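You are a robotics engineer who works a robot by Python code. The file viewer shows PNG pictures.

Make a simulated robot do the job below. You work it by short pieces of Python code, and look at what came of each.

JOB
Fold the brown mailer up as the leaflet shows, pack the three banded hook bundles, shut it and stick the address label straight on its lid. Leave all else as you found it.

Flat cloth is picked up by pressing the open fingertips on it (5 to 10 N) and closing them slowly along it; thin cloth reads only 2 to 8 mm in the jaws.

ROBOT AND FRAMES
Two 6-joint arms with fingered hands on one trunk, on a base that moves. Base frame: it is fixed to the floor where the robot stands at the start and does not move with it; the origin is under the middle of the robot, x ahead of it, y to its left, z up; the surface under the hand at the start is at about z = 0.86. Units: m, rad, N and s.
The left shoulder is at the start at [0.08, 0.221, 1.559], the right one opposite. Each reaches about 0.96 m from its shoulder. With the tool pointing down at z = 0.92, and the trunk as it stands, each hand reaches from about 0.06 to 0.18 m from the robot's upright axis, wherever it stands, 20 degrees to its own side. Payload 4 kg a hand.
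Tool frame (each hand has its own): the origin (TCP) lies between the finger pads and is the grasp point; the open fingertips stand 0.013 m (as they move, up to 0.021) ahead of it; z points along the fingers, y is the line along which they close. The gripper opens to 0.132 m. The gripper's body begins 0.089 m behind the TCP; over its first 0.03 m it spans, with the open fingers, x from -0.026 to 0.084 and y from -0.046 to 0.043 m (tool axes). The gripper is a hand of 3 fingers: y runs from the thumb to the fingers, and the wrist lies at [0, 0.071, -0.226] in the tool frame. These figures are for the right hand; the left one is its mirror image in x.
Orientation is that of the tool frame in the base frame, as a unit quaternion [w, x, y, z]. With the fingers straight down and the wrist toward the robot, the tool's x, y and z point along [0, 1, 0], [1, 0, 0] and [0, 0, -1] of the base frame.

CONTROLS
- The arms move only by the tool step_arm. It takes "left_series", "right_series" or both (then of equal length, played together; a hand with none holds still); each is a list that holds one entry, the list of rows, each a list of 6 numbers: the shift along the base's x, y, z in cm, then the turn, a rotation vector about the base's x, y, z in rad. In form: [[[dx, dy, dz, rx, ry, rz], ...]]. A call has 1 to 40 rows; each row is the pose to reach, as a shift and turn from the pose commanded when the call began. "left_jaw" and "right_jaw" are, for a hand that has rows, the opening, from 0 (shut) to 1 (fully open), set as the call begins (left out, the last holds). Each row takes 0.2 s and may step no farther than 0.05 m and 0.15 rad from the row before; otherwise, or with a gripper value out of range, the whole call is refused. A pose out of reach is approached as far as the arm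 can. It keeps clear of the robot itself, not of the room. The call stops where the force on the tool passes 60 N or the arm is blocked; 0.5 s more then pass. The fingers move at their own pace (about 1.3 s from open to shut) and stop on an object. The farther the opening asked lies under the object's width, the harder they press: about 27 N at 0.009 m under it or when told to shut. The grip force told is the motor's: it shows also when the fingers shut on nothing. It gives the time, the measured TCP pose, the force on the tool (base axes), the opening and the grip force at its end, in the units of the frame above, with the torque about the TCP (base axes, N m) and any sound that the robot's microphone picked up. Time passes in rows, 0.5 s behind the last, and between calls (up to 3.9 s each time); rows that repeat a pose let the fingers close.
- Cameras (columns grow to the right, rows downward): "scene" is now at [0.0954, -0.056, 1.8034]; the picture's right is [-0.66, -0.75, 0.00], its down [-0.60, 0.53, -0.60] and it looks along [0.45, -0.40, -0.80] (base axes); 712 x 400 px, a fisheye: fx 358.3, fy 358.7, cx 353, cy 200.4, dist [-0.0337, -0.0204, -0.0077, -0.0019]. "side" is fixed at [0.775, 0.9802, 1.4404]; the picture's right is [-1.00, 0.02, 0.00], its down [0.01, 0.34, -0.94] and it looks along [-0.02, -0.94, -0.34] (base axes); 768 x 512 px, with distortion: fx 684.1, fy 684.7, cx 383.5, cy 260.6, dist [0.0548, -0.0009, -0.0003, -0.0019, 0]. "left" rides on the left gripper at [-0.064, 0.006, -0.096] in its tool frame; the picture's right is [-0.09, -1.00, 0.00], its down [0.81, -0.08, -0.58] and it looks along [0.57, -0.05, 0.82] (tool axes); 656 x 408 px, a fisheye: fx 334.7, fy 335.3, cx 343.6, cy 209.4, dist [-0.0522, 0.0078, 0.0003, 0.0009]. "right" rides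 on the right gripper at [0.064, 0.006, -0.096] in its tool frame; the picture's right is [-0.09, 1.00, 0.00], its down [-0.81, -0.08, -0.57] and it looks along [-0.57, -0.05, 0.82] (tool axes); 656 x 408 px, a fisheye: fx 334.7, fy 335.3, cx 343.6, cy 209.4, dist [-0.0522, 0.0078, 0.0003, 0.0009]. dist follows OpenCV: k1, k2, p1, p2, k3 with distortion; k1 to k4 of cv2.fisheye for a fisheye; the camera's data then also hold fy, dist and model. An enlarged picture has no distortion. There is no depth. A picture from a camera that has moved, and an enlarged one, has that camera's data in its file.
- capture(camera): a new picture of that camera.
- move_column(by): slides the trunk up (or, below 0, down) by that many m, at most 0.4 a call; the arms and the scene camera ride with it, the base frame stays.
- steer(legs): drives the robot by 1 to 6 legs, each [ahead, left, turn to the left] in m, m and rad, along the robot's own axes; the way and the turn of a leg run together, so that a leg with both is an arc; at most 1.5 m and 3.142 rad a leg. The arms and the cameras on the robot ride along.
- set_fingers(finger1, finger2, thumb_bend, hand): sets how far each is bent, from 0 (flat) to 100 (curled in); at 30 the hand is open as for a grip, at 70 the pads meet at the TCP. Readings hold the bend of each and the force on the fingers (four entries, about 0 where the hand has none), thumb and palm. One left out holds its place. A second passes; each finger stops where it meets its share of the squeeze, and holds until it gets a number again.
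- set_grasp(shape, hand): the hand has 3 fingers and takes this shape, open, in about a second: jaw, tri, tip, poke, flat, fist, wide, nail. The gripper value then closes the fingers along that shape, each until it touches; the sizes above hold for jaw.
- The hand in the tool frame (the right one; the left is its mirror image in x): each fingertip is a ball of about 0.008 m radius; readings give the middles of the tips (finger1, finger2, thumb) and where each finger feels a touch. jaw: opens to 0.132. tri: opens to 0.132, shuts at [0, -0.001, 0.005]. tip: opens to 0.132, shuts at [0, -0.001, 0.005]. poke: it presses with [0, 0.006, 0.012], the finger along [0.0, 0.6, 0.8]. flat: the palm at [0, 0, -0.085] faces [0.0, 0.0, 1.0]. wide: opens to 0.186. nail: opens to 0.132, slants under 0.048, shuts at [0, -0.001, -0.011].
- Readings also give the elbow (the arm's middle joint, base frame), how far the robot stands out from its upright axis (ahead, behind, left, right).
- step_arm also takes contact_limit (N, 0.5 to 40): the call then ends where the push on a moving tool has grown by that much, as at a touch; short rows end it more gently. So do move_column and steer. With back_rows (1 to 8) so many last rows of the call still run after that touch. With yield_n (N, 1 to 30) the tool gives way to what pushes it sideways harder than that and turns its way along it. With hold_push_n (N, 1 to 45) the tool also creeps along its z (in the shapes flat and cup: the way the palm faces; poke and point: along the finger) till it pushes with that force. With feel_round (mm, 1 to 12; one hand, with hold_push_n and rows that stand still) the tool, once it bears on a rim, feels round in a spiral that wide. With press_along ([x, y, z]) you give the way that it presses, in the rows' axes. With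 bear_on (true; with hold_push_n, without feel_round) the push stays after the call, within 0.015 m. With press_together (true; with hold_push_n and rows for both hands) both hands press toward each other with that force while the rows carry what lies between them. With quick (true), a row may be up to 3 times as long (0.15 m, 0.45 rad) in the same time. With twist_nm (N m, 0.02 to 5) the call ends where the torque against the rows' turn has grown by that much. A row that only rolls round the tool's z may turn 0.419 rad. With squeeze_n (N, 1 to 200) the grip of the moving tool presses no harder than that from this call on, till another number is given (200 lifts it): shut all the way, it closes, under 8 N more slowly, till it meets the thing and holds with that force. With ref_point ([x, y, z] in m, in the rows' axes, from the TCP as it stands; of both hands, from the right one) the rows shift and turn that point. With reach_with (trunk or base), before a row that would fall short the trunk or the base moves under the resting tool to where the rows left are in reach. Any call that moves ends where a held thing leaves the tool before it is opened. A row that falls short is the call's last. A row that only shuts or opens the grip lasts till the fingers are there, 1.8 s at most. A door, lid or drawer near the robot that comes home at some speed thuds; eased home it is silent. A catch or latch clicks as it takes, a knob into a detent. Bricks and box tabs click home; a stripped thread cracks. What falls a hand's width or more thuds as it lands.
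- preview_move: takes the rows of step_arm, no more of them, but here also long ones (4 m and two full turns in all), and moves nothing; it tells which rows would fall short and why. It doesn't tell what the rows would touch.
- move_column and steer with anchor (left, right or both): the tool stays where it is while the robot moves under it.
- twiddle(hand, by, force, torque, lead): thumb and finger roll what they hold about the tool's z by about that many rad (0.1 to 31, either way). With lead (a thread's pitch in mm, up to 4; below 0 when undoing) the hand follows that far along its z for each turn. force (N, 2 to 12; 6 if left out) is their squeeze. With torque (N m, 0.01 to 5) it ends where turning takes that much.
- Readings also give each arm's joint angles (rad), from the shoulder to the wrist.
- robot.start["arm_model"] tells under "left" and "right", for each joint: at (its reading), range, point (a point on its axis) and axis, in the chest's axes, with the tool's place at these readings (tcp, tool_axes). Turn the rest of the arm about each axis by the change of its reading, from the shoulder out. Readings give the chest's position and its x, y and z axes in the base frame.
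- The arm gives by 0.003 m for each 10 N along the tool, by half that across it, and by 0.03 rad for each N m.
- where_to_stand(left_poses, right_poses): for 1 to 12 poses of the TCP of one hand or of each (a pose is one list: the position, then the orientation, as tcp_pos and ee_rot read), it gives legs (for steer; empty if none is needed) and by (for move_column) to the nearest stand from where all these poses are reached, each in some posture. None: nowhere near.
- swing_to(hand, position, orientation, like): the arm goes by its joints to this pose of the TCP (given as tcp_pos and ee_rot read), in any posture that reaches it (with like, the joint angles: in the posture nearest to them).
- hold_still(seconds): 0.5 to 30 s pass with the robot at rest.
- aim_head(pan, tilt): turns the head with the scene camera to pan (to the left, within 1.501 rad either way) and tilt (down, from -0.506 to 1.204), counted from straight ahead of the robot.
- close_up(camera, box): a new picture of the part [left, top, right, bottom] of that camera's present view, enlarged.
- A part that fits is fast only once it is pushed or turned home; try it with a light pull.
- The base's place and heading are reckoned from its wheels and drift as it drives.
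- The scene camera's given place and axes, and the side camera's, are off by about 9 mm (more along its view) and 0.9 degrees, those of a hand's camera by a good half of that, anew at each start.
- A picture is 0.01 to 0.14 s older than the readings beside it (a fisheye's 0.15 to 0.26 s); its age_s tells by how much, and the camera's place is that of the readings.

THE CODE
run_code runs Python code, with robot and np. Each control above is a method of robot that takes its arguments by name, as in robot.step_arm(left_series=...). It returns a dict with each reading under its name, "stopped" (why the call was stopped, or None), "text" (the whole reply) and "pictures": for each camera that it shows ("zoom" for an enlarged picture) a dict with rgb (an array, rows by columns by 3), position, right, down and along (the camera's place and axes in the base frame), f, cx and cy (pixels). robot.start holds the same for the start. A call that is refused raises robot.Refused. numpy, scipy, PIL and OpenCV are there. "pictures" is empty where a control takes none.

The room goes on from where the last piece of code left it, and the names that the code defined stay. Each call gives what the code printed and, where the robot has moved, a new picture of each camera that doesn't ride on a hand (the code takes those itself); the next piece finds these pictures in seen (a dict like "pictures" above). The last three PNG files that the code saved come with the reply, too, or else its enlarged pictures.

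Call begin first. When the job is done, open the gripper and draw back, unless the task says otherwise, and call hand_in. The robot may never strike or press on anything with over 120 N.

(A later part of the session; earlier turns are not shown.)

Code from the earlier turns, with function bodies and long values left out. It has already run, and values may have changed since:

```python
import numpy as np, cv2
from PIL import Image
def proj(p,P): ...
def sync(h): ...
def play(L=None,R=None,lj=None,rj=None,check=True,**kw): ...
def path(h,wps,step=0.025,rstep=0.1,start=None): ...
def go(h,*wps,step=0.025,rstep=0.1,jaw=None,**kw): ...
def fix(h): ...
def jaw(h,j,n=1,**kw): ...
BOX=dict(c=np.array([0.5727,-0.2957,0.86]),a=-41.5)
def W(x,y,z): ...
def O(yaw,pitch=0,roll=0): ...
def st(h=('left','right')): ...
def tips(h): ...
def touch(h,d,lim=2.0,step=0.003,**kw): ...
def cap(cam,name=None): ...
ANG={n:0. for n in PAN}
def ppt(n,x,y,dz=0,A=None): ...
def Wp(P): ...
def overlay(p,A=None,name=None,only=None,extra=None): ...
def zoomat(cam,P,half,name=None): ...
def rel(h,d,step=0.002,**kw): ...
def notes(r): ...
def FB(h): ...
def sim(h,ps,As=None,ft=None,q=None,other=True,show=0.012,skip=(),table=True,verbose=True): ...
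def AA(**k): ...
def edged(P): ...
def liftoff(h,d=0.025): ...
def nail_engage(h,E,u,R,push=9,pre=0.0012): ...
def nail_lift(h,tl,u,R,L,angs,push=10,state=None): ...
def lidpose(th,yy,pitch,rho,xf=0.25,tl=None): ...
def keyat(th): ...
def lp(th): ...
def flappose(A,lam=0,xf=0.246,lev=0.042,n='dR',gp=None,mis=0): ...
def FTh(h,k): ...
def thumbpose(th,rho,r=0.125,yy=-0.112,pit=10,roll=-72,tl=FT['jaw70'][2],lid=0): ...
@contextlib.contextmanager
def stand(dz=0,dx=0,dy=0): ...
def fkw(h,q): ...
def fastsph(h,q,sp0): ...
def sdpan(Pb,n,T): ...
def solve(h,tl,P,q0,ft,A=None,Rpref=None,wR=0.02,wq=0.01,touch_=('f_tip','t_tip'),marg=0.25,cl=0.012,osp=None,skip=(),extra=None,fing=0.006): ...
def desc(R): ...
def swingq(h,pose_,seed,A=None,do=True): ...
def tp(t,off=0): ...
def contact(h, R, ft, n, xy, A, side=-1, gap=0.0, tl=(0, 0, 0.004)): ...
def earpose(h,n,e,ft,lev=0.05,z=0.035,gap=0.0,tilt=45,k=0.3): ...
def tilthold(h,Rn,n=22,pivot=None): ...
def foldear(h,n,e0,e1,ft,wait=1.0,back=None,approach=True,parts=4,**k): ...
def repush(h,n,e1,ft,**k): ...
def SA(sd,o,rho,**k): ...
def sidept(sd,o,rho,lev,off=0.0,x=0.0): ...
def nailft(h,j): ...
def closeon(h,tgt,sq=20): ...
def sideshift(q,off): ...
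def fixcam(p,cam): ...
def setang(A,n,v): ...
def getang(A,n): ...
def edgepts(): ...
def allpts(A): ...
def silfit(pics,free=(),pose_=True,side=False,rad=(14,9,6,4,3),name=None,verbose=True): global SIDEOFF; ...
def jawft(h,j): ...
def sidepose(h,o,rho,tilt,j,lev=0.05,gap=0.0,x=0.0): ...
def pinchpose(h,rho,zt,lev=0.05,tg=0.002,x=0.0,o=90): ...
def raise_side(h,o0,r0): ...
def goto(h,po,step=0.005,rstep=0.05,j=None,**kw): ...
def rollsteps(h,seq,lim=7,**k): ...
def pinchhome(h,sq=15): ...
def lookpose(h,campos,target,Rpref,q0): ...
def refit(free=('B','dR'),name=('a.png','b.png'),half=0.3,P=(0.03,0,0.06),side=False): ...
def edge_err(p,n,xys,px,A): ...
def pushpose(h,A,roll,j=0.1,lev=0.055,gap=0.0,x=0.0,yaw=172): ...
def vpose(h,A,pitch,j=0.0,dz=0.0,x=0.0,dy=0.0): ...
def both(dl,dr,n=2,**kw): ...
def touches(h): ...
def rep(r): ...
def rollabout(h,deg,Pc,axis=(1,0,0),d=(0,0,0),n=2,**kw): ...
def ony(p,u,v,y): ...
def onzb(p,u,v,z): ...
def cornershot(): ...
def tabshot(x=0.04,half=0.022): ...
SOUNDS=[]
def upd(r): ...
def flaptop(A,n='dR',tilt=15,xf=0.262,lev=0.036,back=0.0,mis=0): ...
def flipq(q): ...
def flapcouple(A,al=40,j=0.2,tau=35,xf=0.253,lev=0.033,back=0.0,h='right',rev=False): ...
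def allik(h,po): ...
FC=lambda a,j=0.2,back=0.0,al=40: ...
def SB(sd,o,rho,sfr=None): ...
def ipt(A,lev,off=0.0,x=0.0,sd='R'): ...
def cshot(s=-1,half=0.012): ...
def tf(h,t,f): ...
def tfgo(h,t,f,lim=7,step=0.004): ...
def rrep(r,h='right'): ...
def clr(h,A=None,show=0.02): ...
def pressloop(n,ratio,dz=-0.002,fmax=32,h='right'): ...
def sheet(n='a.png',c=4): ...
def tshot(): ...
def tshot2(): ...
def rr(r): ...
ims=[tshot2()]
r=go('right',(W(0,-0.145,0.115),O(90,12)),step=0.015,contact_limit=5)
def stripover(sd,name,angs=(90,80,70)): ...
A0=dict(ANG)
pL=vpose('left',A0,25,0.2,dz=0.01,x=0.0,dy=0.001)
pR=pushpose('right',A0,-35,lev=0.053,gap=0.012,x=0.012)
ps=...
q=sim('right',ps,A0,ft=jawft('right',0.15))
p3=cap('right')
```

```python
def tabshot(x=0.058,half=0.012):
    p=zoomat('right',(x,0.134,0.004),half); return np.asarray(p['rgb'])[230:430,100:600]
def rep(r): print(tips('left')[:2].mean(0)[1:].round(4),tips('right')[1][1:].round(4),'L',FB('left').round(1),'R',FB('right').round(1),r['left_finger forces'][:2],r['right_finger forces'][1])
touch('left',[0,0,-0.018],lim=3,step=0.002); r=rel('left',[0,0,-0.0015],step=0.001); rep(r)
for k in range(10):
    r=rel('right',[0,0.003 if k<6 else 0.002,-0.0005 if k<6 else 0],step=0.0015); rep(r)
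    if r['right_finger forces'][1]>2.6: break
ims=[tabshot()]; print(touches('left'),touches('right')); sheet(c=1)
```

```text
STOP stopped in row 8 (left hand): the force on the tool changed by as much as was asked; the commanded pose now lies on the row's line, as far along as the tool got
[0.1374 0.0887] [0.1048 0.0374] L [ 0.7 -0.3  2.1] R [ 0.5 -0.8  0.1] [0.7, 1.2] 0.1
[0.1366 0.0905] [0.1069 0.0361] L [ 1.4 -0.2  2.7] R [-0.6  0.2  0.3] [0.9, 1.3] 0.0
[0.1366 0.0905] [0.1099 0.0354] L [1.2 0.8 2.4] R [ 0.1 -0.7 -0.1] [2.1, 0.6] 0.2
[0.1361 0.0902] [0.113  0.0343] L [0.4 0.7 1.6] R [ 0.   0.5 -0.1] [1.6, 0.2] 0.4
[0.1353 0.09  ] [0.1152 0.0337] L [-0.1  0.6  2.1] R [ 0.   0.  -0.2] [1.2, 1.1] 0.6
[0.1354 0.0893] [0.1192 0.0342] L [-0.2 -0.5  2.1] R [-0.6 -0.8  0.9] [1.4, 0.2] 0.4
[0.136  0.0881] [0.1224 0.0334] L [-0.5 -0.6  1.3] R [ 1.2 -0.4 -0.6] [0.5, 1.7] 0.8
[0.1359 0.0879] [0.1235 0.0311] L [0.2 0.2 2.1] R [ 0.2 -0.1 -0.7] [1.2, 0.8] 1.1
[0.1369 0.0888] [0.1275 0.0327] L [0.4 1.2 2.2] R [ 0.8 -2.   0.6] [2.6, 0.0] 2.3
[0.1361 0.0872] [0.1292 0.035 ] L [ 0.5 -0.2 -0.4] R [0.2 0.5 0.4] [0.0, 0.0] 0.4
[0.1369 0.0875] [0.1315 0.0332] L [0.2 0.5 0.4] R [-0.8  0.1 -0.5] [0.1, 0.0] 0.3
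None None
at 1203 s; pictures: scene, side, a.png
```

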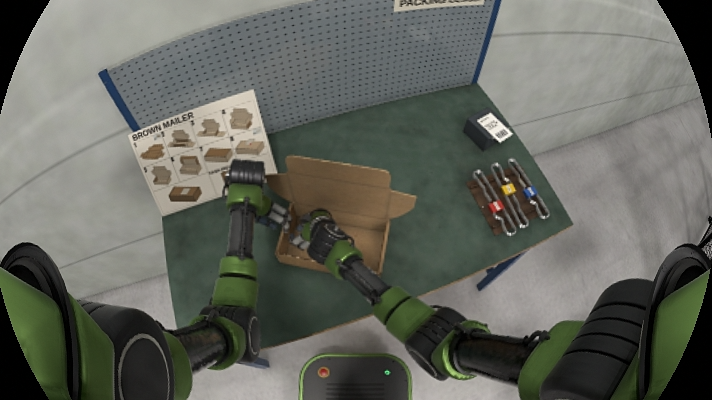

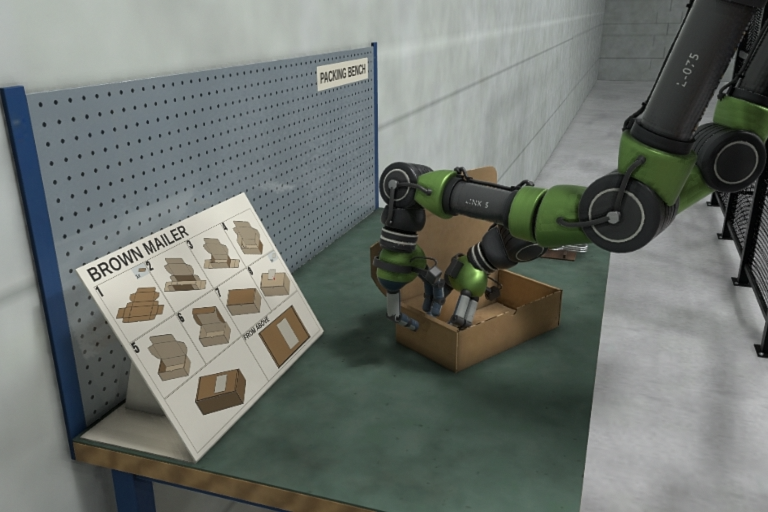

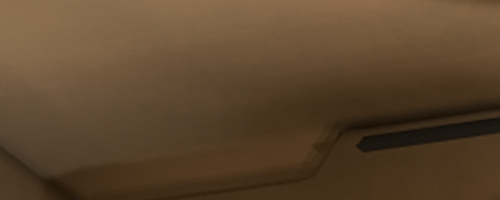

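```python
rel('left',[0,0,0.009],step=0.003); rel('right',[0,-0.008,0],step=0.003)
BOX['c']=W(0,0.011,0); refit(free=('B','lid'),name=(None,None)); fix('left')
A0=dict(ANG); pL=vpose('left',A0,25,0.2,dz=0.006,x=0.0,dy=0.002); go('left',pL,step=0.005); fix('left')
p3=cap('left'); overlay(p3,name='b.png',only=('oL','sL'))
touch('left',[0,0,-0.014],lim=3,step=0.002)
for k in range(4):
    r=rel('left',[0,0,-0.002],step=0.001); rep(r)
    if FB('left')[2]>8: break
print(touches('left')); ims=[tabshot()]; sheet(c=1)
```

```text
fit {'B': 88.0, 'lid': -0.2} shift mm [-0.4 -1.1] turn -0.29 side [-0. -0. -0.] [(172, 0.33), (192, 0.26)]
{'c': array([ 0.5762, -0.1994,  0.8598]), 'a': np.float64(-51.68764641331653)}
STOP stopped in row 6 (left hand): the force on the tool changed by as much as was asked; the commanded pose now lies on the row's line, as far along as the tool got
[0.1391 0.0887] [0.1128 0.033 ] L [-2.7 -0.4  5.3] R [0.4 0.  0.1] [3.5, 3.3] 0.0
[0.1388 0.0869] [0.1124 0.0332] L [-2.7 -1.5  9.7] R [0.6 0.4 0.1] [4.7, 4.5] 0.0
[array([-0.0139,  0.1367,  0.08  ]), array([0.0093, 0.1363, 0.0797]), None]
at 1211 s; pictures: scene, side, b.png, a.png
```

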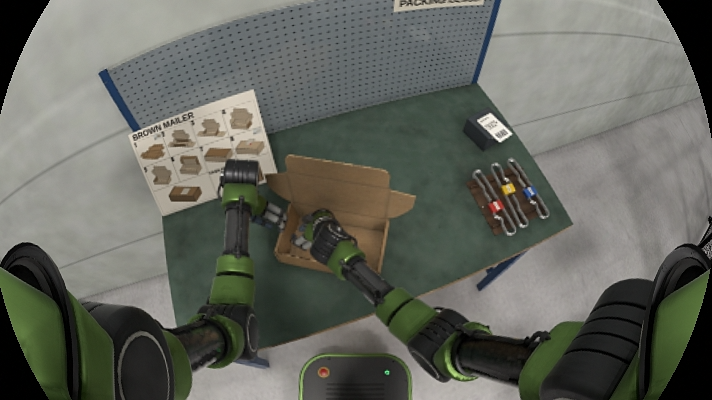

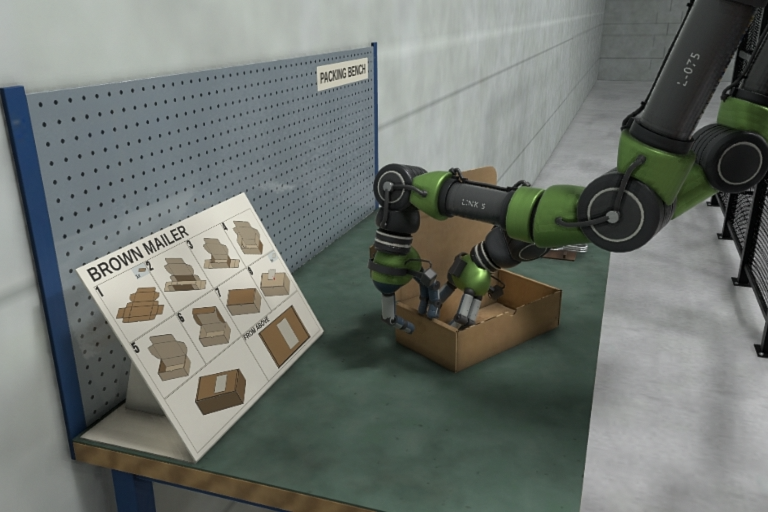

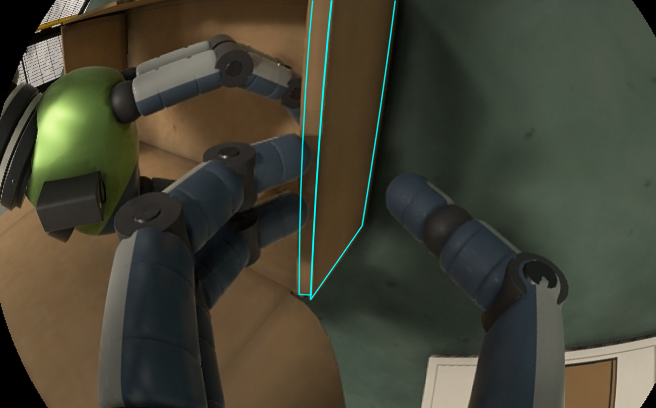

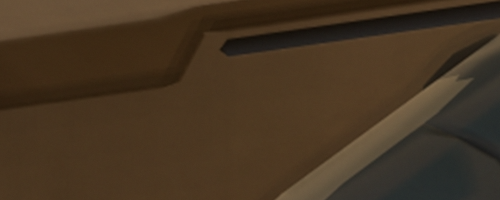

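```python
SOUNDS.clear(); ims=[]
for k in range(9):
    r=rel('right',[0,0.0025 if k<4 else 0.0015,0],step=0.0015); rep(r)
    if r['right_finger forces'][1]>4.5 or SOUNDS: break
ims.append(tabshot())
for k in range(12):
    top=FB('left')[2]; push=r['right_finger forces'][1]
    dy=np.clip((0.55*(top+4)-push)*0.0004,-0.0003,0.0015)
    r=both([0,0,-0.0017],[0,dy,-0.0002]); rep(r)
    if k%2: ims.append(tabshot())
    if SOUNDS or FB('left')[2]>36 or r['stopped']: break
ims.append(tabshot()); print(touches('left'),touches('right')); sheet(c=2)
```

```text
[0.1387 0.0868] [0.1157 0.0322] L [-3.3 -1.9  9.6] R [-0.2 -0.2  0.5] [5.3, 4.9] 0.1
[0.1389 0.0869] [0.119  0.0322] L [-3.  -2.8  8.7] R [ 0.3 -0.5 -0.2] [5.0, 4.9] 0.4
[0.1386 0.0868] [0.1204 0.0336] L [-0.9 -1.5  9. ] R [-0.3 -1.2  0.8] [5.4, 5.2] 1.2
[0.1394 0.087 ] [0.1214 0.0349] L [-1.7 -1.  10.4] R [-0.5 -2.2  0.3] [4.3, 7.0] 2.6
[0.1413 0.0883] [0.1229 0.0347] L [-0.4  1.7  9.3] R [-0.3 -4.6  0.4] [6.4, 4.6] 5.3
[0.1401 0.0874] [0.1228 0.0343] L [-1.3  4.2 10.9] R [-3.  -7.8  1.7] [8.0, 4.0] 9.0
[0.1414 0.0878] [0.1233 0.0342] L [-0.8  5.4 13.5] R [-0.6 -7.5  3.2] [7.7, 6.1] 7.7
[0.1412 0.0883] [0.1224 0.0338] L [ 0.1  7.9 16.3] R [-1.6 -8.6  3.8] [10.0, 7.9] 8.2
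[0.1402 0.088 ] [0.1225 0.0337] L [-1.2  7.3 18.9] R [-1.1 -9.2  4.1] [11.2, 9.3] 9.8
[0.1398 0.0879] [0.1225 0.0338] L [-3.2  6.9 23. ] R [ -0.7 -10.7   3. ] [15.6, 8.4] 10.6
[0.1401 0.0881] [0.1235 0.0331] L [-3.7  8.3 28.9] R [ -0.8 -13.6   5.3] [18.7, 11.6] 13.2
[0.1402 0.0881] [0.1231 0.0341] L [-4.2  8.7 30.8] R [  0.8 -15.1   3.6] [19.2, 12.9] 15.8
[0.1422 0.0866] [0.1234 0.0331] L [-4.4  9.2 34.5] R [  1.3 -16.7   4.6] [24.5, 11.0] 16.7
[0.1415 0.0872] [0.1249 0.0322] L [-6.6  8.8 39.4] R [  3.  -16.8   3.1] [26.8, 14.0] 17.7
[array([-0.0117,  0.1396,  0.0808]), array([0.011 , 0.1397, 0.0793]), None] [None, array([0.0003, 0.1334, 0.027 ]), None]
at 1223 s; pictures: scene, side, a.png
```

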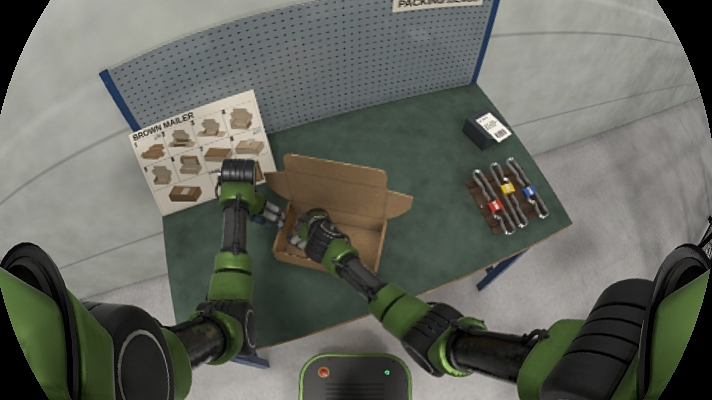

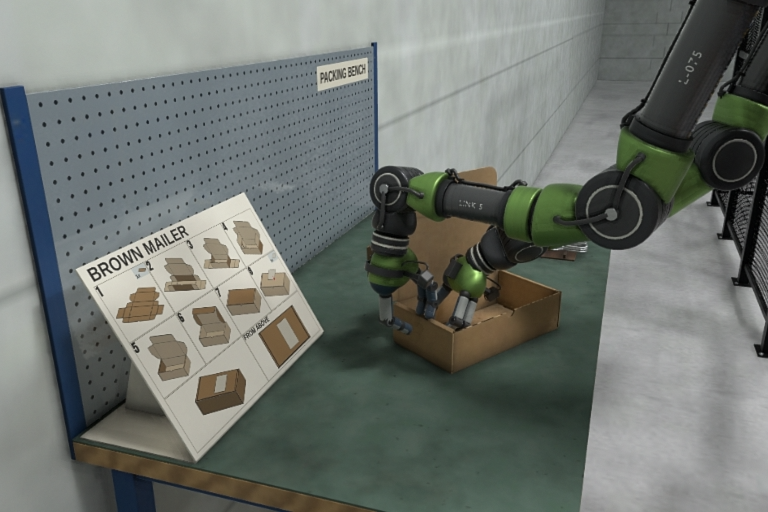

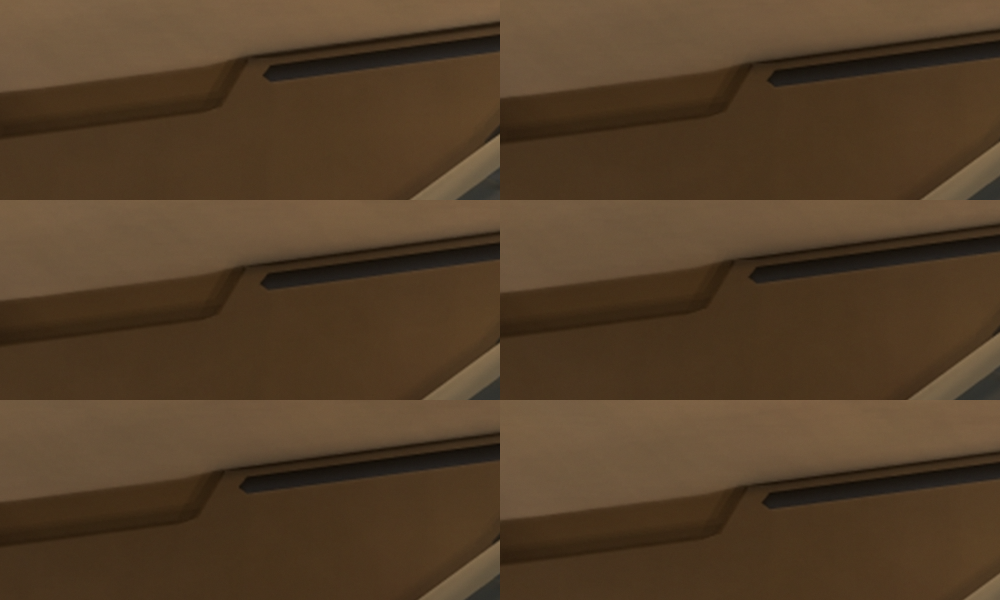

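```python
r=both([0,-0.002,0.008],[0,-0.006,0],n=4); r=both([0,0,0.012],[0,-0.008,0],n=4); r=both([0,0.002,0.008],[0,-0.008,0],n=4); rep(r)
sync('left'); sync('right'); BOX['c']=W(0,0.005,0); refit(free=('B','lid'),name=(None,None))
A0=dict(ANG)
pa=vpose('left',A0,40,0.065,dz=0.014,dy=0.004); pb=vpose('left',A0,62,0.065,dz=0.003,dy=0.004)
ps=path('left',[pa,pb],step=0.006,rstep=0.06); q=sim('left',ps,A0,ft=jawft('left',0.065))
if q is not None:
    play(L=ps,lj=0.065,contact_limit=4); fix('left'); print(tips('left'))
    go('right',pushpose('right',A0,-35,lev=0.053,gap=0.010,x=0.012),step=0.005,contact_limit=3); fix('right')
    ims=[]
    for k in range(16):
        r=rel('right',[0,0.003 if k<7 else 0.002,-0.0003 if k<7 else 0],step=0.0015); rep(r); print('   thumb',r['left_finger forces'][4])
        if r['right_finger forces'][1]>9 or SOUNDS: break
    ims.append(tabshot()); sheet(c=1); print(touches('left'),touches('right')); cap('left','b.png')
```

```text
[0.1369 0.0959] [0.112  0.0329] L [ 0.2 -0.1  0. ] R [ 0.1 -0.2 -0.5] [0.1, 0.1] 0.0
fit {'B': 87.7, 'lid': 0.2} shift mm [-1.5  2.4] turn -1.31 side [-0. -0. -0.] [(193, 0.26), (183, 0.25)]
{'c': array([ 0.5811, -0.1937,  0.8598]), 'a': np.float64(-53.002396962171765)}
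left n 12 margin 0.42 other (46, 'f_tip', 'f_prox', 0) | eBL/t_tip:11@11 eFL/t_tip:11@11 iL/f_tip:5@11 iL/t_tip:9@11 oL/f_tip:7@11 oL/t_tip:2@11 sL/f_tip:4@11 sL/t_tip:5@9
[[-0.0128  0.141   0.0922]
 [ 0.0109  0.1404  0.0914]
 [-0.0004  0.1533  0.0694]]
[0.1412 0.0918] [0.1106 0.0383] L [ 0.2 -0.3  0.1] R [ 0.4 -0.9  0. ] [0.0, 0.0] 0.0
   thumb 0.1
[0.1412 0.0917] [0.1123 0.0375] L [ 0.1 -0.8  0.2] R [ 0.5 -0.6 -0.5] [0.1, 0.1] 0.5
   thumb 0.0
[0.1412 0.0918] [0.1165 0.0382] L [ 0.3  0.3 -0.3] R [-0.3 -0.7  0.5] [0.0, 0.1] 0.5
   thumb 0.0
[0.1412 0.0918] [0.1193 0.0358] L [ 0.4  0.6 -0.5] R [ 0.8 -1.1  0.1] [0.0, 0.0] 0.6
   thumb 0.2
[0.1414 0.0927] [0.1226 0.0379] L [-0.3  0.1 -0.1] R [-0.5  0.  -1.1] [0.0, 0.0] 0.3
   thumb 0.4
[0.1412 0.0927] [0.124  0.0362] L [ 0.2  0.6 -0.1] R [-0.1 -0.1  0.2] [0.0, 0.0] 0.8
   thumb 0.3
[0.1416 0.0928] [0.1256 0.035 ] L [ 1.5  1.8 -0.2] R [-0.8 -0.9  0.6] [0.0, 0.0] 1.8
   thumb 1.2
[0.1427 0.0935] [0.1282 0.0347] L [0.1 3.2 1.5] R [-0.1 -4.2 -0.5] [0.0, 0.0] 3.0
   thumb 2.7
[0.1421 0.093 ] [0.1293 0.0347] L [-0.   5.4  1.6] R [-0.6 -4.8  0. ] [0.1, 0.0] 5.7
   thumb 5.4
[0.1438 0.0924] [0.1303 0.0347] L [0.5 7.4 0.5] R [-1.3 -8.8  0.2] [0.1, 0.1] 8.4
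   thumb 7.3
[0.145  0.0915] [0.1328 0.0345] L [ 0.2 10.   1.5] R [ -0.2 -10.2   1. ] [0.0, 0.0] 10.3
   thumb 10.1
[None, None, array([-0.0004,  0.1499,  0.0638])] [None, array([0.0007, 0.1411, 0.0298]), None]
at 1242 s; pictures: scene, side, a.png, b.png
```

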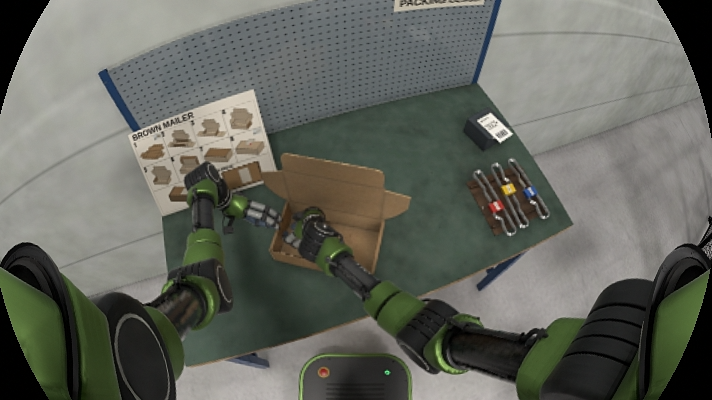

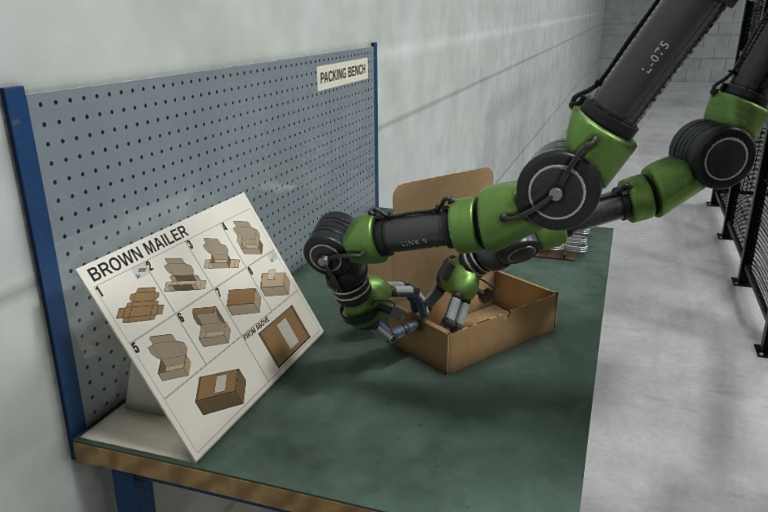

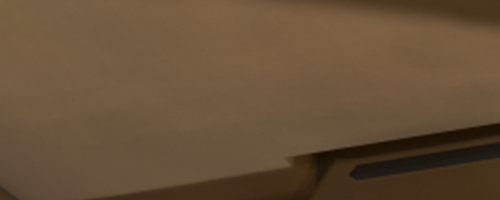

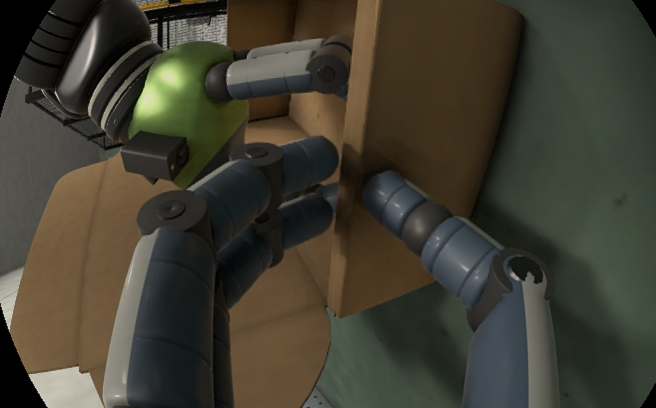

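```python
BOX['c']=W(0,0.008,0); ims=[tabshot()]
for k in range(16):
    push=r['right_finger forces'][1]; dy=np.clip((11-push)*0.0003,-0.0005,0.001)
    r=both([0,0,-0.002],[0,dy,-0.0004]); rep(r); print('   thumb',r['left_finger forces'][4], [None if t is None else t[1:].tolist() for t in (touches('left') or [])])
    if k%3==2: ims.append(tabshot())
    if SOUNDS or FB('left')[2]>36 or r['stopped']: break
ims.append(tabshot()); sheet(c=2); cap('left','b.png')
```

```text
[0.1386 0.0908] [0.1243 0.0335] L [ 1.  13.5  1.8] R [ -0.8 -12.3   5.6] [0.1, 0.0] 12.1
   thumb 12.8 [None, None, [0.1422, 0.0637]]
[0.1384 0.0885] [0.1239 0.0339] L [-1.6  9.2  4.8] R [  0.8 -11.    4.8] [0.1, 0.1] 10.8
   thumb 10.0 [None, None, [0.1414, 0.0632]]
[0.1367 0.0888] [0.1241 0.034 ] L [0.8 9.2 4.4] R [  1.2 -11.3   4.5] [0.3, 0.2] 11.3
   thumb 9.5 [[0.1339, 0.081], None, [0.1406, 0.0616]]
[0.1368 0.0852] [0.1241 0.0338] L [ 0.2 10.6  6.2] R [  0.8 -12.4   4.9] [1.3, 1.0] 12.6
   thumb 10.2 [[0.1342, 0.0797], [0.1347, 0.0795], [0.1408, 0.057]]
[0.1365 0.0854] [0.1246 0.0334] L [-1.7  7.2  9.8] R [ 3.1 -9.1  0.5] [4.6, 4.1] 9.5
   thumb 5.6 [[0.1347, 0.0808], [0.1349, 0.0793], [0.1421, 0.0562]]
[0.136  0.0859] [0.1243 0.0344] L [-2.1  9.7 12.9] R [  1.4 -11.2   3.4] [5.3, 5.1] 12.0
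   thumb 8.6 [[0.1347, 0.0802], [0.1344, 0.0805], [0.1417, 0.0565]]
[0.1361 0.0843] [0.1241 0.0342] L [-4.  10.1 18.2] R [ 2.5 -9.3  0.7] [7.2, 7.1] 9.0
   thumb 9.3 [[0.1353, 0.0799], [0.1357, 0.0794], [0.141, 0.0553]]
  SOUND: heard: click, click
  > heard: click, click
[0.1357 0.0842] [0.1241 0.034 ] L [-1.5  9.5 22.9] R [ 2.8 -9.6  1.3] [10.4, 9.3] 10.0
   thumb 7.4 [[0.1349, 0.0795], [0.1343, 0.0804], [0.1409, 0.0554]]
at 1250 s; pictures: scene, side, a.png, b.png
```

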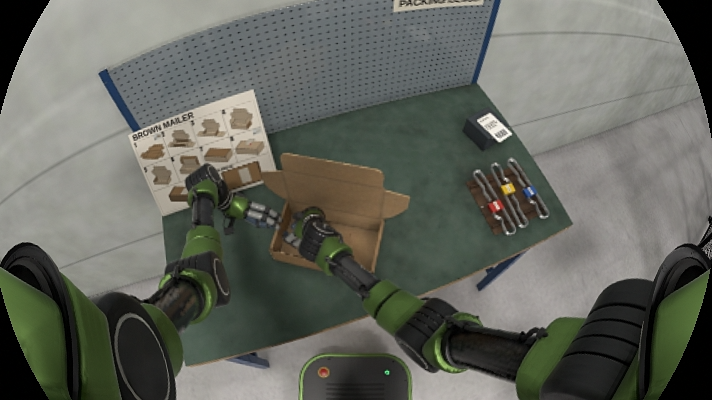

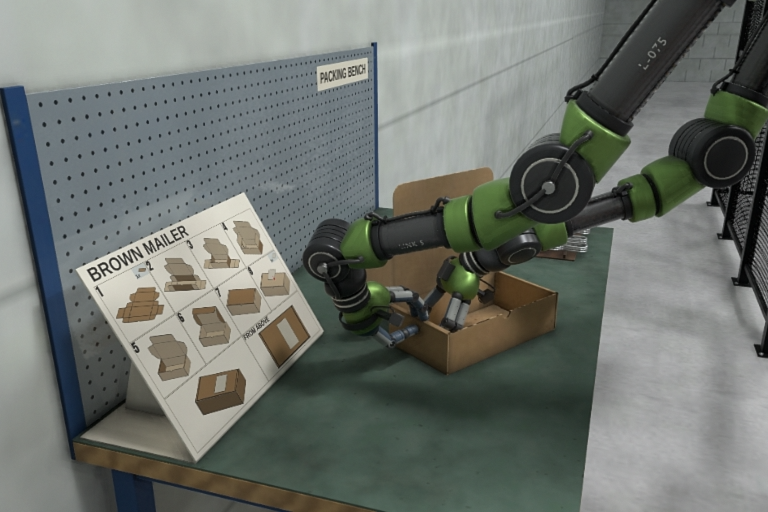

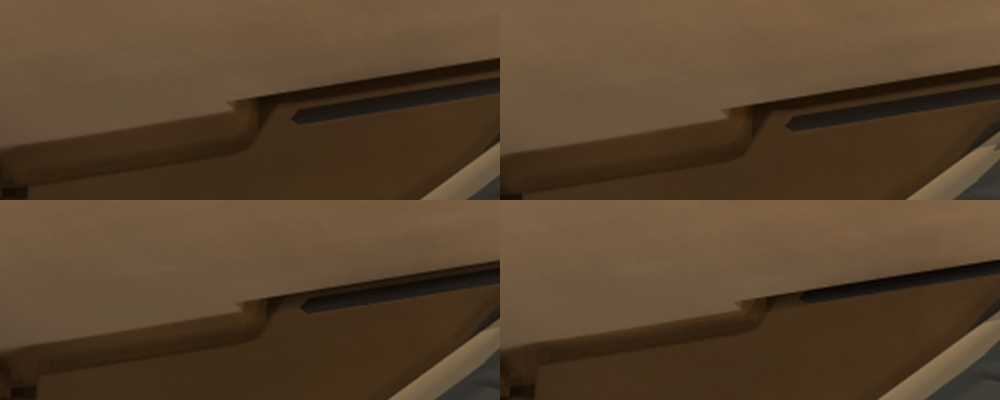

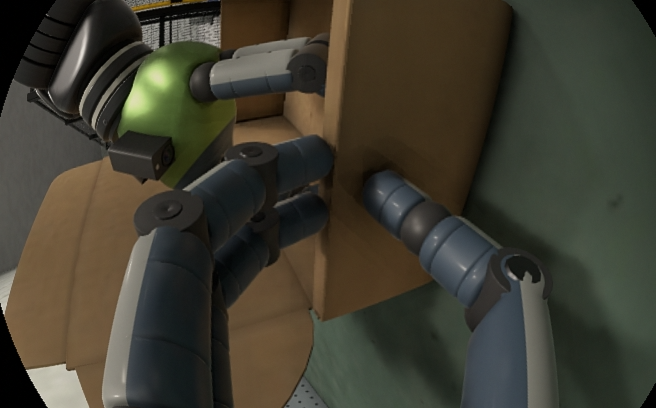

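```python
ims=[]
for k in range(6):
    push=r['right_finger forces'][1]; dy=np.clip((7-push)*0.0003,-0.0007,0.001)
    r=both([0,0.0002,-0.0018],[0,dy,-0.0003]); rep(r); print('   thumb',r['left_finger forces'][4], [None if t is None else t[1:].tolist() for t in (touches('left') or [])])
    if k%2: ims.append(tabshot())
    if FB('left')[2]>33 or r['stopped']: break
ims.append(tabshot())
for k in range(3): r=upd(robot.hold_still(seconds=30)); notes(r); rep(r)
ims.append(tabshot()); sheet(c=2); stripover('L','b.png')
```

```text
[0.1352 0.084 ] [0.1249 0.0341] L [-3.   8.9 27.6] R [ 3.8 -8.5 -0.2] [12.9, 12.1] 8.6
   thumb 6.9 [[0.1339, 0.0789], [0.1342, 0.0798], [0.1397, 0.0549]]
[0.1352 0.084 ] [0.124  0.0317] L [-3.1  9.1 29.9] R [ 2.  -7.9  3.5] [14.9, 12.8] 9.1
   thumb 8.2 [[0.1342, 0.0796], [0.134, 0.0799], [0.1407, 0.0543]]
[0.1354 0.0844] [0.1235 0.0308] L [-3.4  7.7 36.1] R [ 3.4 -8.2  0.5] [18.1, 16.1] 8.2
   thumb 8.3 [[0.1344, 0.0795], [0.1345, 0.08], [0.1404, 0.0551]]
[0.1346 0.0849] [0.125  0.0315] L [-0.8  9.5 24. ] R [ 0.5 -8.4 -0.2] [13.5, 11.2] 7.8
[0.1344 0.0846] [0.1246 0.0318] L [-1.  10.8 23.8] R [ 0.  -8.6  0.2] [12.8, 10.7] 8.8
[0.1344 0.0853] [0.1246 0.0316] L [-1.8  9.6 23.8] R [-0.7 -9.  -0.3] [12.6, 10.6] 8.5
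at 1343 s; pictures: scene, side, a.png, b.png
```

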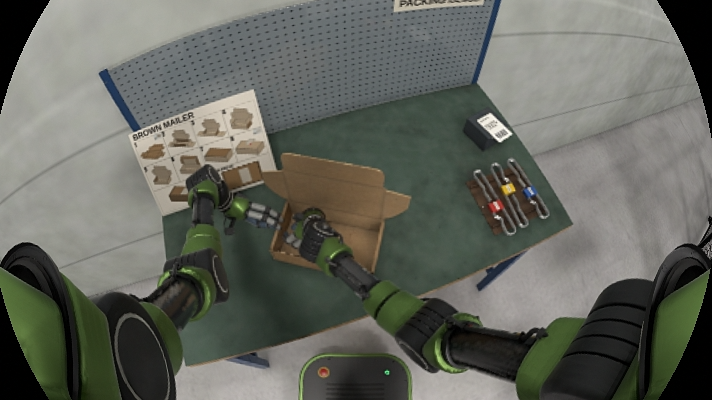

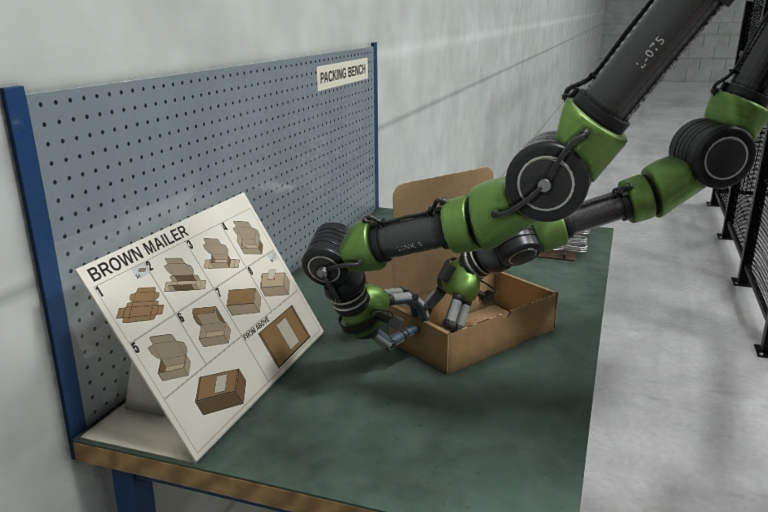

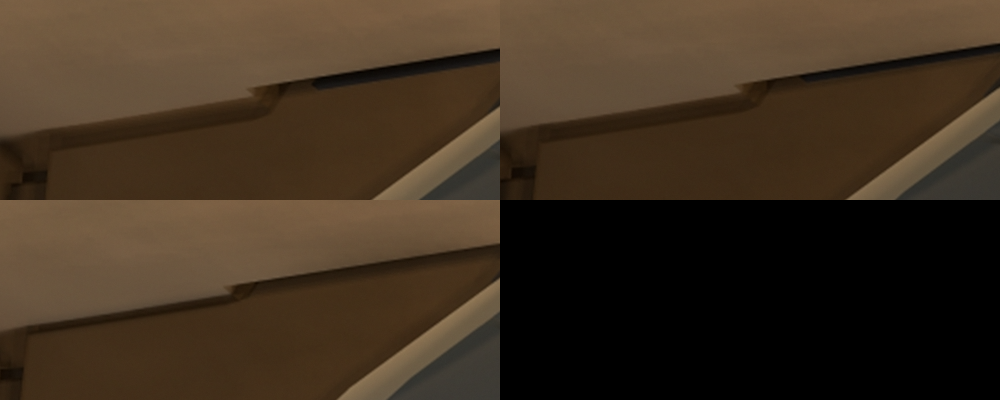

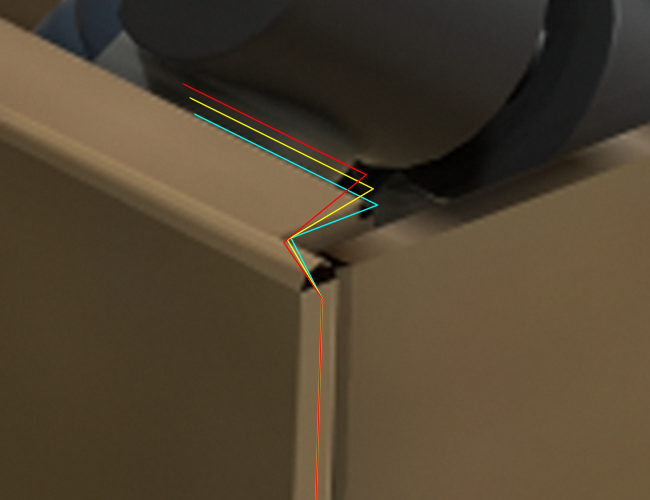

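```python
ims=[]
r=both([0,0.002,0],[0,-0.005,0],n=3); rep(r)
r=both([0,0.001,0.002],[0,-0.012,0.003],n=4); rep(r); ims.append(tabshot())
sync('right'); liftoff('left',0.03); r=rel('left',[0,0.01,0.025],step=0.01); rep(r); ims.append(tabshot())
r=upd(robot.hold_still(seconds=20)); ims.append(tabshot()); sheet(c=2)
ANG.update(oL=90,sL=89,iL=91)
ps=path('right',[(W(0.0,0.06,0.075),O(175,0,-40))],step=0.01); sim('right',ps); play(R=ps,contact_limit=3)
refit(free=('B','lid','dR'),name=('b.png',None)); stripover('L','c.png')
```

```text
> stopped in row 3 (left hand): the held thing left the tool; the commanded pose is now the measured one
STOP stopped in row 3 (left hand): the held thing left the tool; the commanded pose is now the measured one
[0.1344 0.0845] [0.1234 0.0289] L [-3.1 -0.3 10.7] R [-0.3 -0.5 -1.3] [5.8, 5.0] 0.3
[0.1369 0.0851] [0.1095 0.0346] L [-1.9 -1.5  7.4] R [ 0.5 -0.9  0.4] [4.2, 3.5] 0.1
  > stopped in row 3 (left hand): the held thing left the tool; the commanded pose is now the measured one
STOP stopped in row 3 (left hand): the held thing left the tool; the commanded pose is now the measured one
[0.1481 0.1394] [0.11   0.0341] L [ 0.5 -0.2 -0.1] R [-0.3 -0.3  1.3] [0.0, 0.1] 0.1
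right n 6 margin 1.09 other (71, 'box', 'f_tip', 0) | 
fit {'B': 87.4, 'lid': 0.4, 'dR': -7.5} shift mm [1.7 0.2] turn -0.24 side [-0. -0. -0.] [(193, 0.25), (174, 0.25)]
{'c': array([ 0.5886, -0.1901,  0.8598]), 'a': np.float64(-53.23855713390168)}
at 1371 s; pictures: scene, side, a.png, b.png, c.png
```

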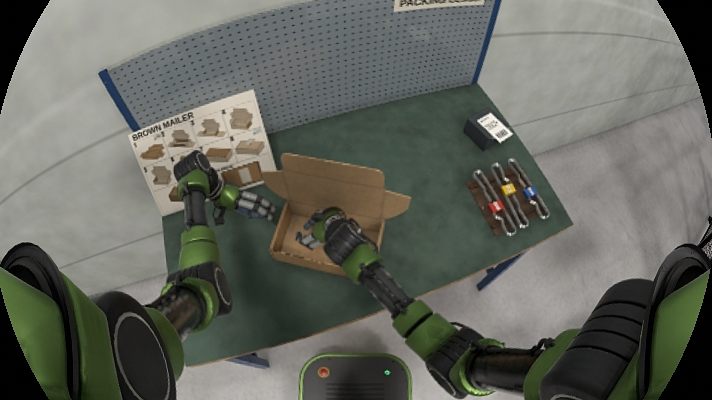

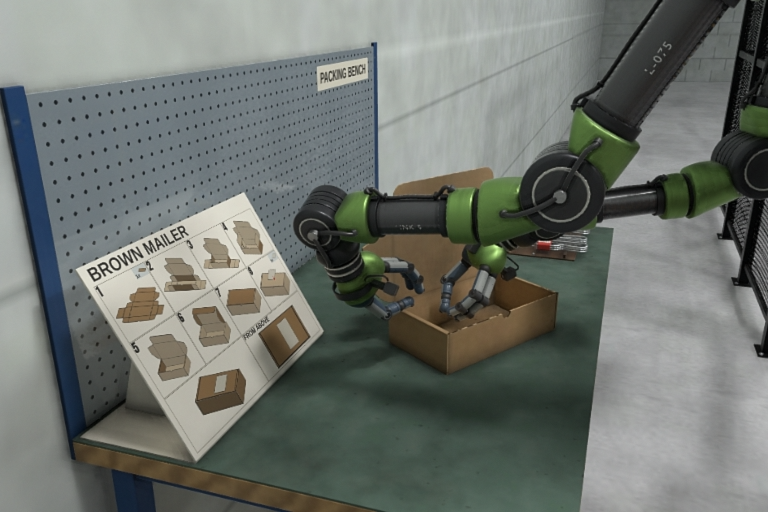

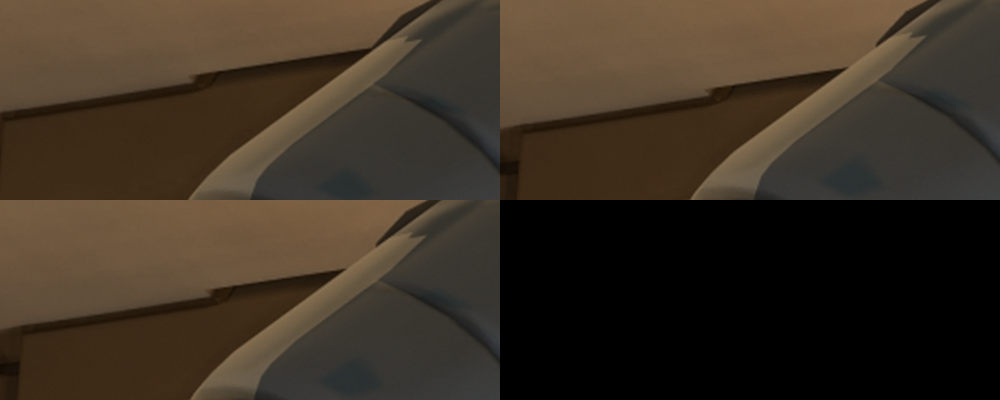

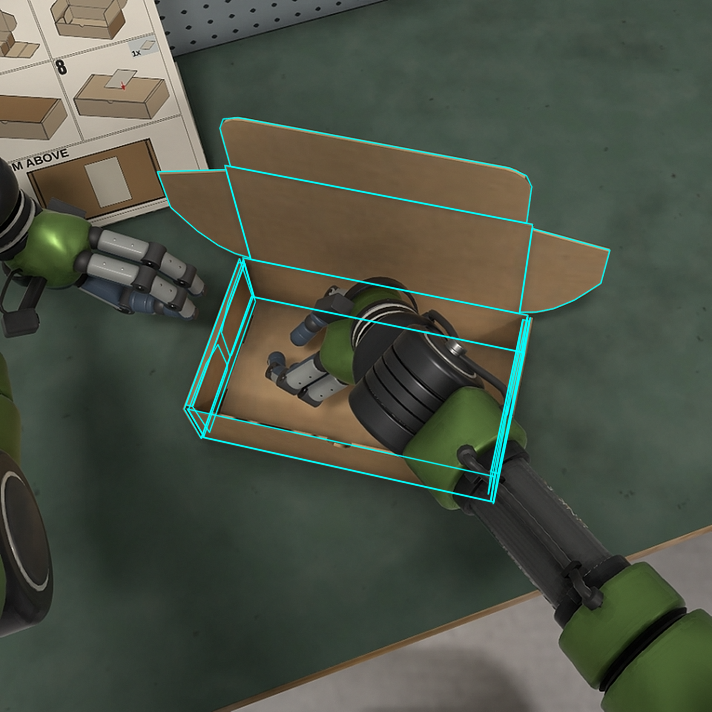

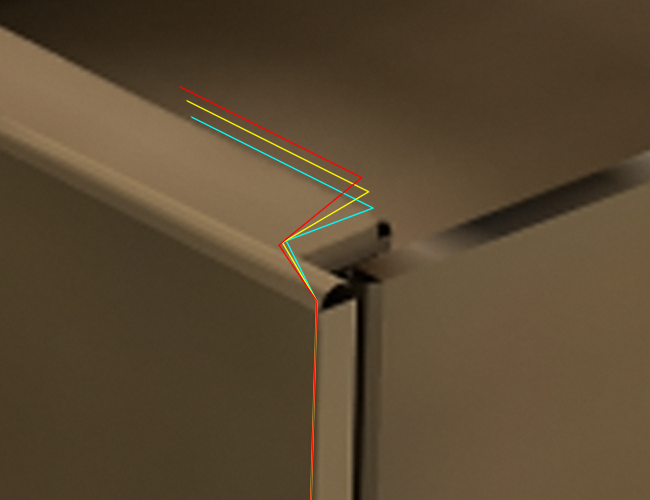

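```python
A0=dict(ANG); pR=vpose('right',A0,32,0.2,dz=0.008,x=0.0,dy=0.0)
ps=path('right',[(W(-0.005,0.0,0.125),O(165,0,-22)),(W(-0.005,-0.11,0.135),O(112,15)),(pR[0]+[0,0,0.015],pR[1]),pR],step=0.015); q=sim('right',ps,A0,ft=jawft('right',0.2))
if q is not None:
    play(R=ps,rj=0.2,contact_limit=5); fix('right'); ims=[cshot()]
    touch('right',[0,0,-0.016],lim=3,step=0.002)
    for k in range(8):
        r=rel('right',[0,0,-0.002],step=0.001); rrep(r)
        if FB('right')[2]>24 or r['stopped']: break
    ims.append(cshot())
    for k in range(2): r=upd(robot.hold_still(seconds=25)); rrep(r)
    ims.append(cshot()); liftoff('right',0.04); ims.append(cshot()); sheet(); stripover('R','b.png')
```

```text
right n 22 margin 0.11 other (83, 'f_tip', 'f_tip', 0) | iR/f_tip:10@21 oR/f_tip:11@21 sR/f_tip:8@21
[-0.1325  0.0778] [-0.2  0.9  0.3] [0.0, 0.6, 0.0, 0.0, 0.0, 0.1] [None, [-0.1396, 0.0751], None]
[-0.1317  0.0754] [-0.   0.3  1.5] [0.1, 0.0, 0.1, 0.1, 0.0, 0.0] None
[-0.1315  0.0732] [-1.1 -0.1 -0.1] [0.1, 0.1, 0.0, 0.0, 0.0, 0.0] None
[-0.1323  0.0706] [-0.3  0.5  0.1] [0.0, 0.0, 0.0, 0.0, 0.0, 0.1] None
[-0.1334  0.0709] [-0.4 -0.1  0.3] [0.1, 0.2, 0.0, 0.0, 0.0, 0.1] None
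[-0.1332  0.0669] [-0.4 -0.5 -0.4] [0.1, 0.1, 0.1, 0.0, 0.0, 0.1] None
[-0.1308  0.0657] [ 0.2 -0.6 -0.2] [0.0, 0.1, 0.0, 0.0, 0.1, 0.0] None
[-0.1311  0.0636] [-0.5 -0.  -0.9] [0.1, 0.0, 0.0, 0.1, 0.1, 0.0] None
[-0.1311  0.0635] [-0.   0.1  1.4] [0.0, 0.1, 0.1, 0.1, 0.0, 0.0] None
[-0.1311  0.0635] [ 0.4 -0.4  0.7] [0.0, 0.0, 0.0, 0.0, 0.0, 0.0] None
at 1442 s; pictures: scene, side, a.png, b.png
```

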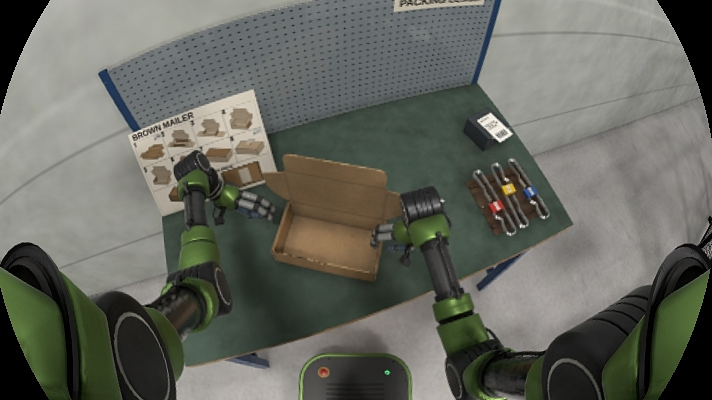

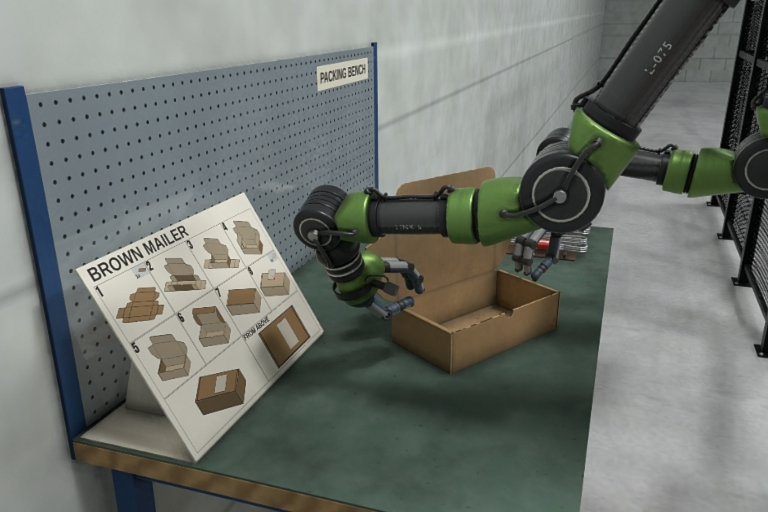

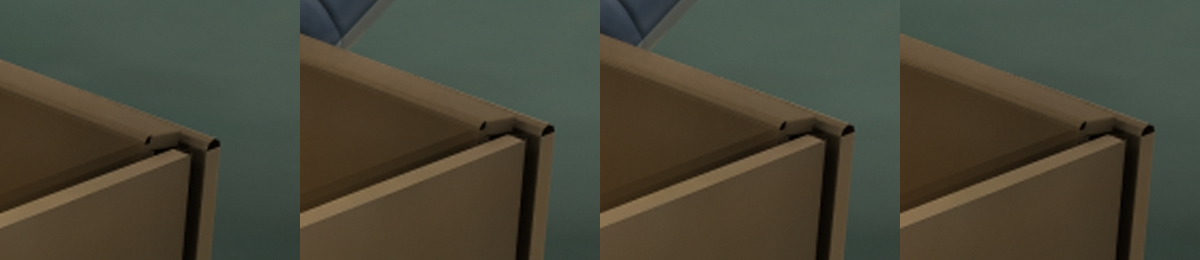

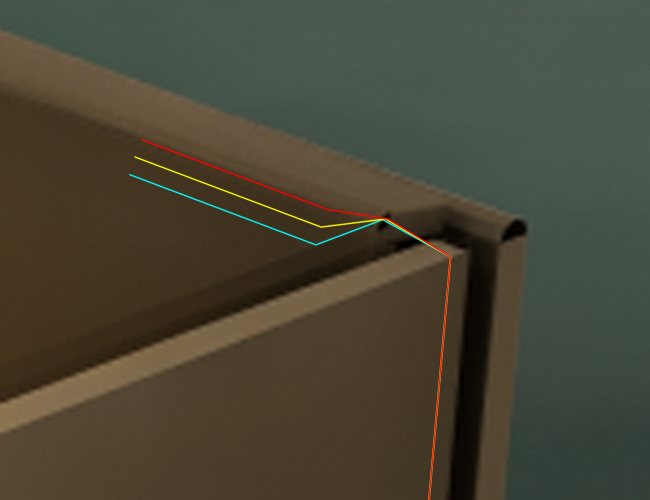

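```python
BOX['c']=W(0,-0.007,0); refit(free=('B','lid','dR'),name=(None,None),side=True)
A0=dict(ANG); pR=vpose('right',A0,32,0.2,dz=0.008,x=0.0,dy=0.003); go('right',pR,step=0.005,contact_limit=3); fix('right'); print(tips('right'))
p3=cap('right'); overlay(p3,name='a.png',only=('oR','sR','F')); p4=zoomat('right',(0.03,-0.137,0.078),0.03); overlay(p4,name='b.png',only=('sR',))
```

```text
fit {'B': 87.0, 'lid': 0.8, 'dR': -8.9} shift mm [-1.2 -0.6] turn 0.54 side [-1.4 -0.4  0.2] [(211, 0.34), (183, 0.25)]
{'c': array([ 0.5819, -0.1937,  0.8598]), 'a': np.float64(-52.694442496715745)}
[[-0.0122 -0.1384  0.0955]
 [ 0.0116 -0.1373  0.0959]
 [-0.0004 -0.1754  0.0737]]
at 1443 s; pictures: scene, side, a.png, b.png
```

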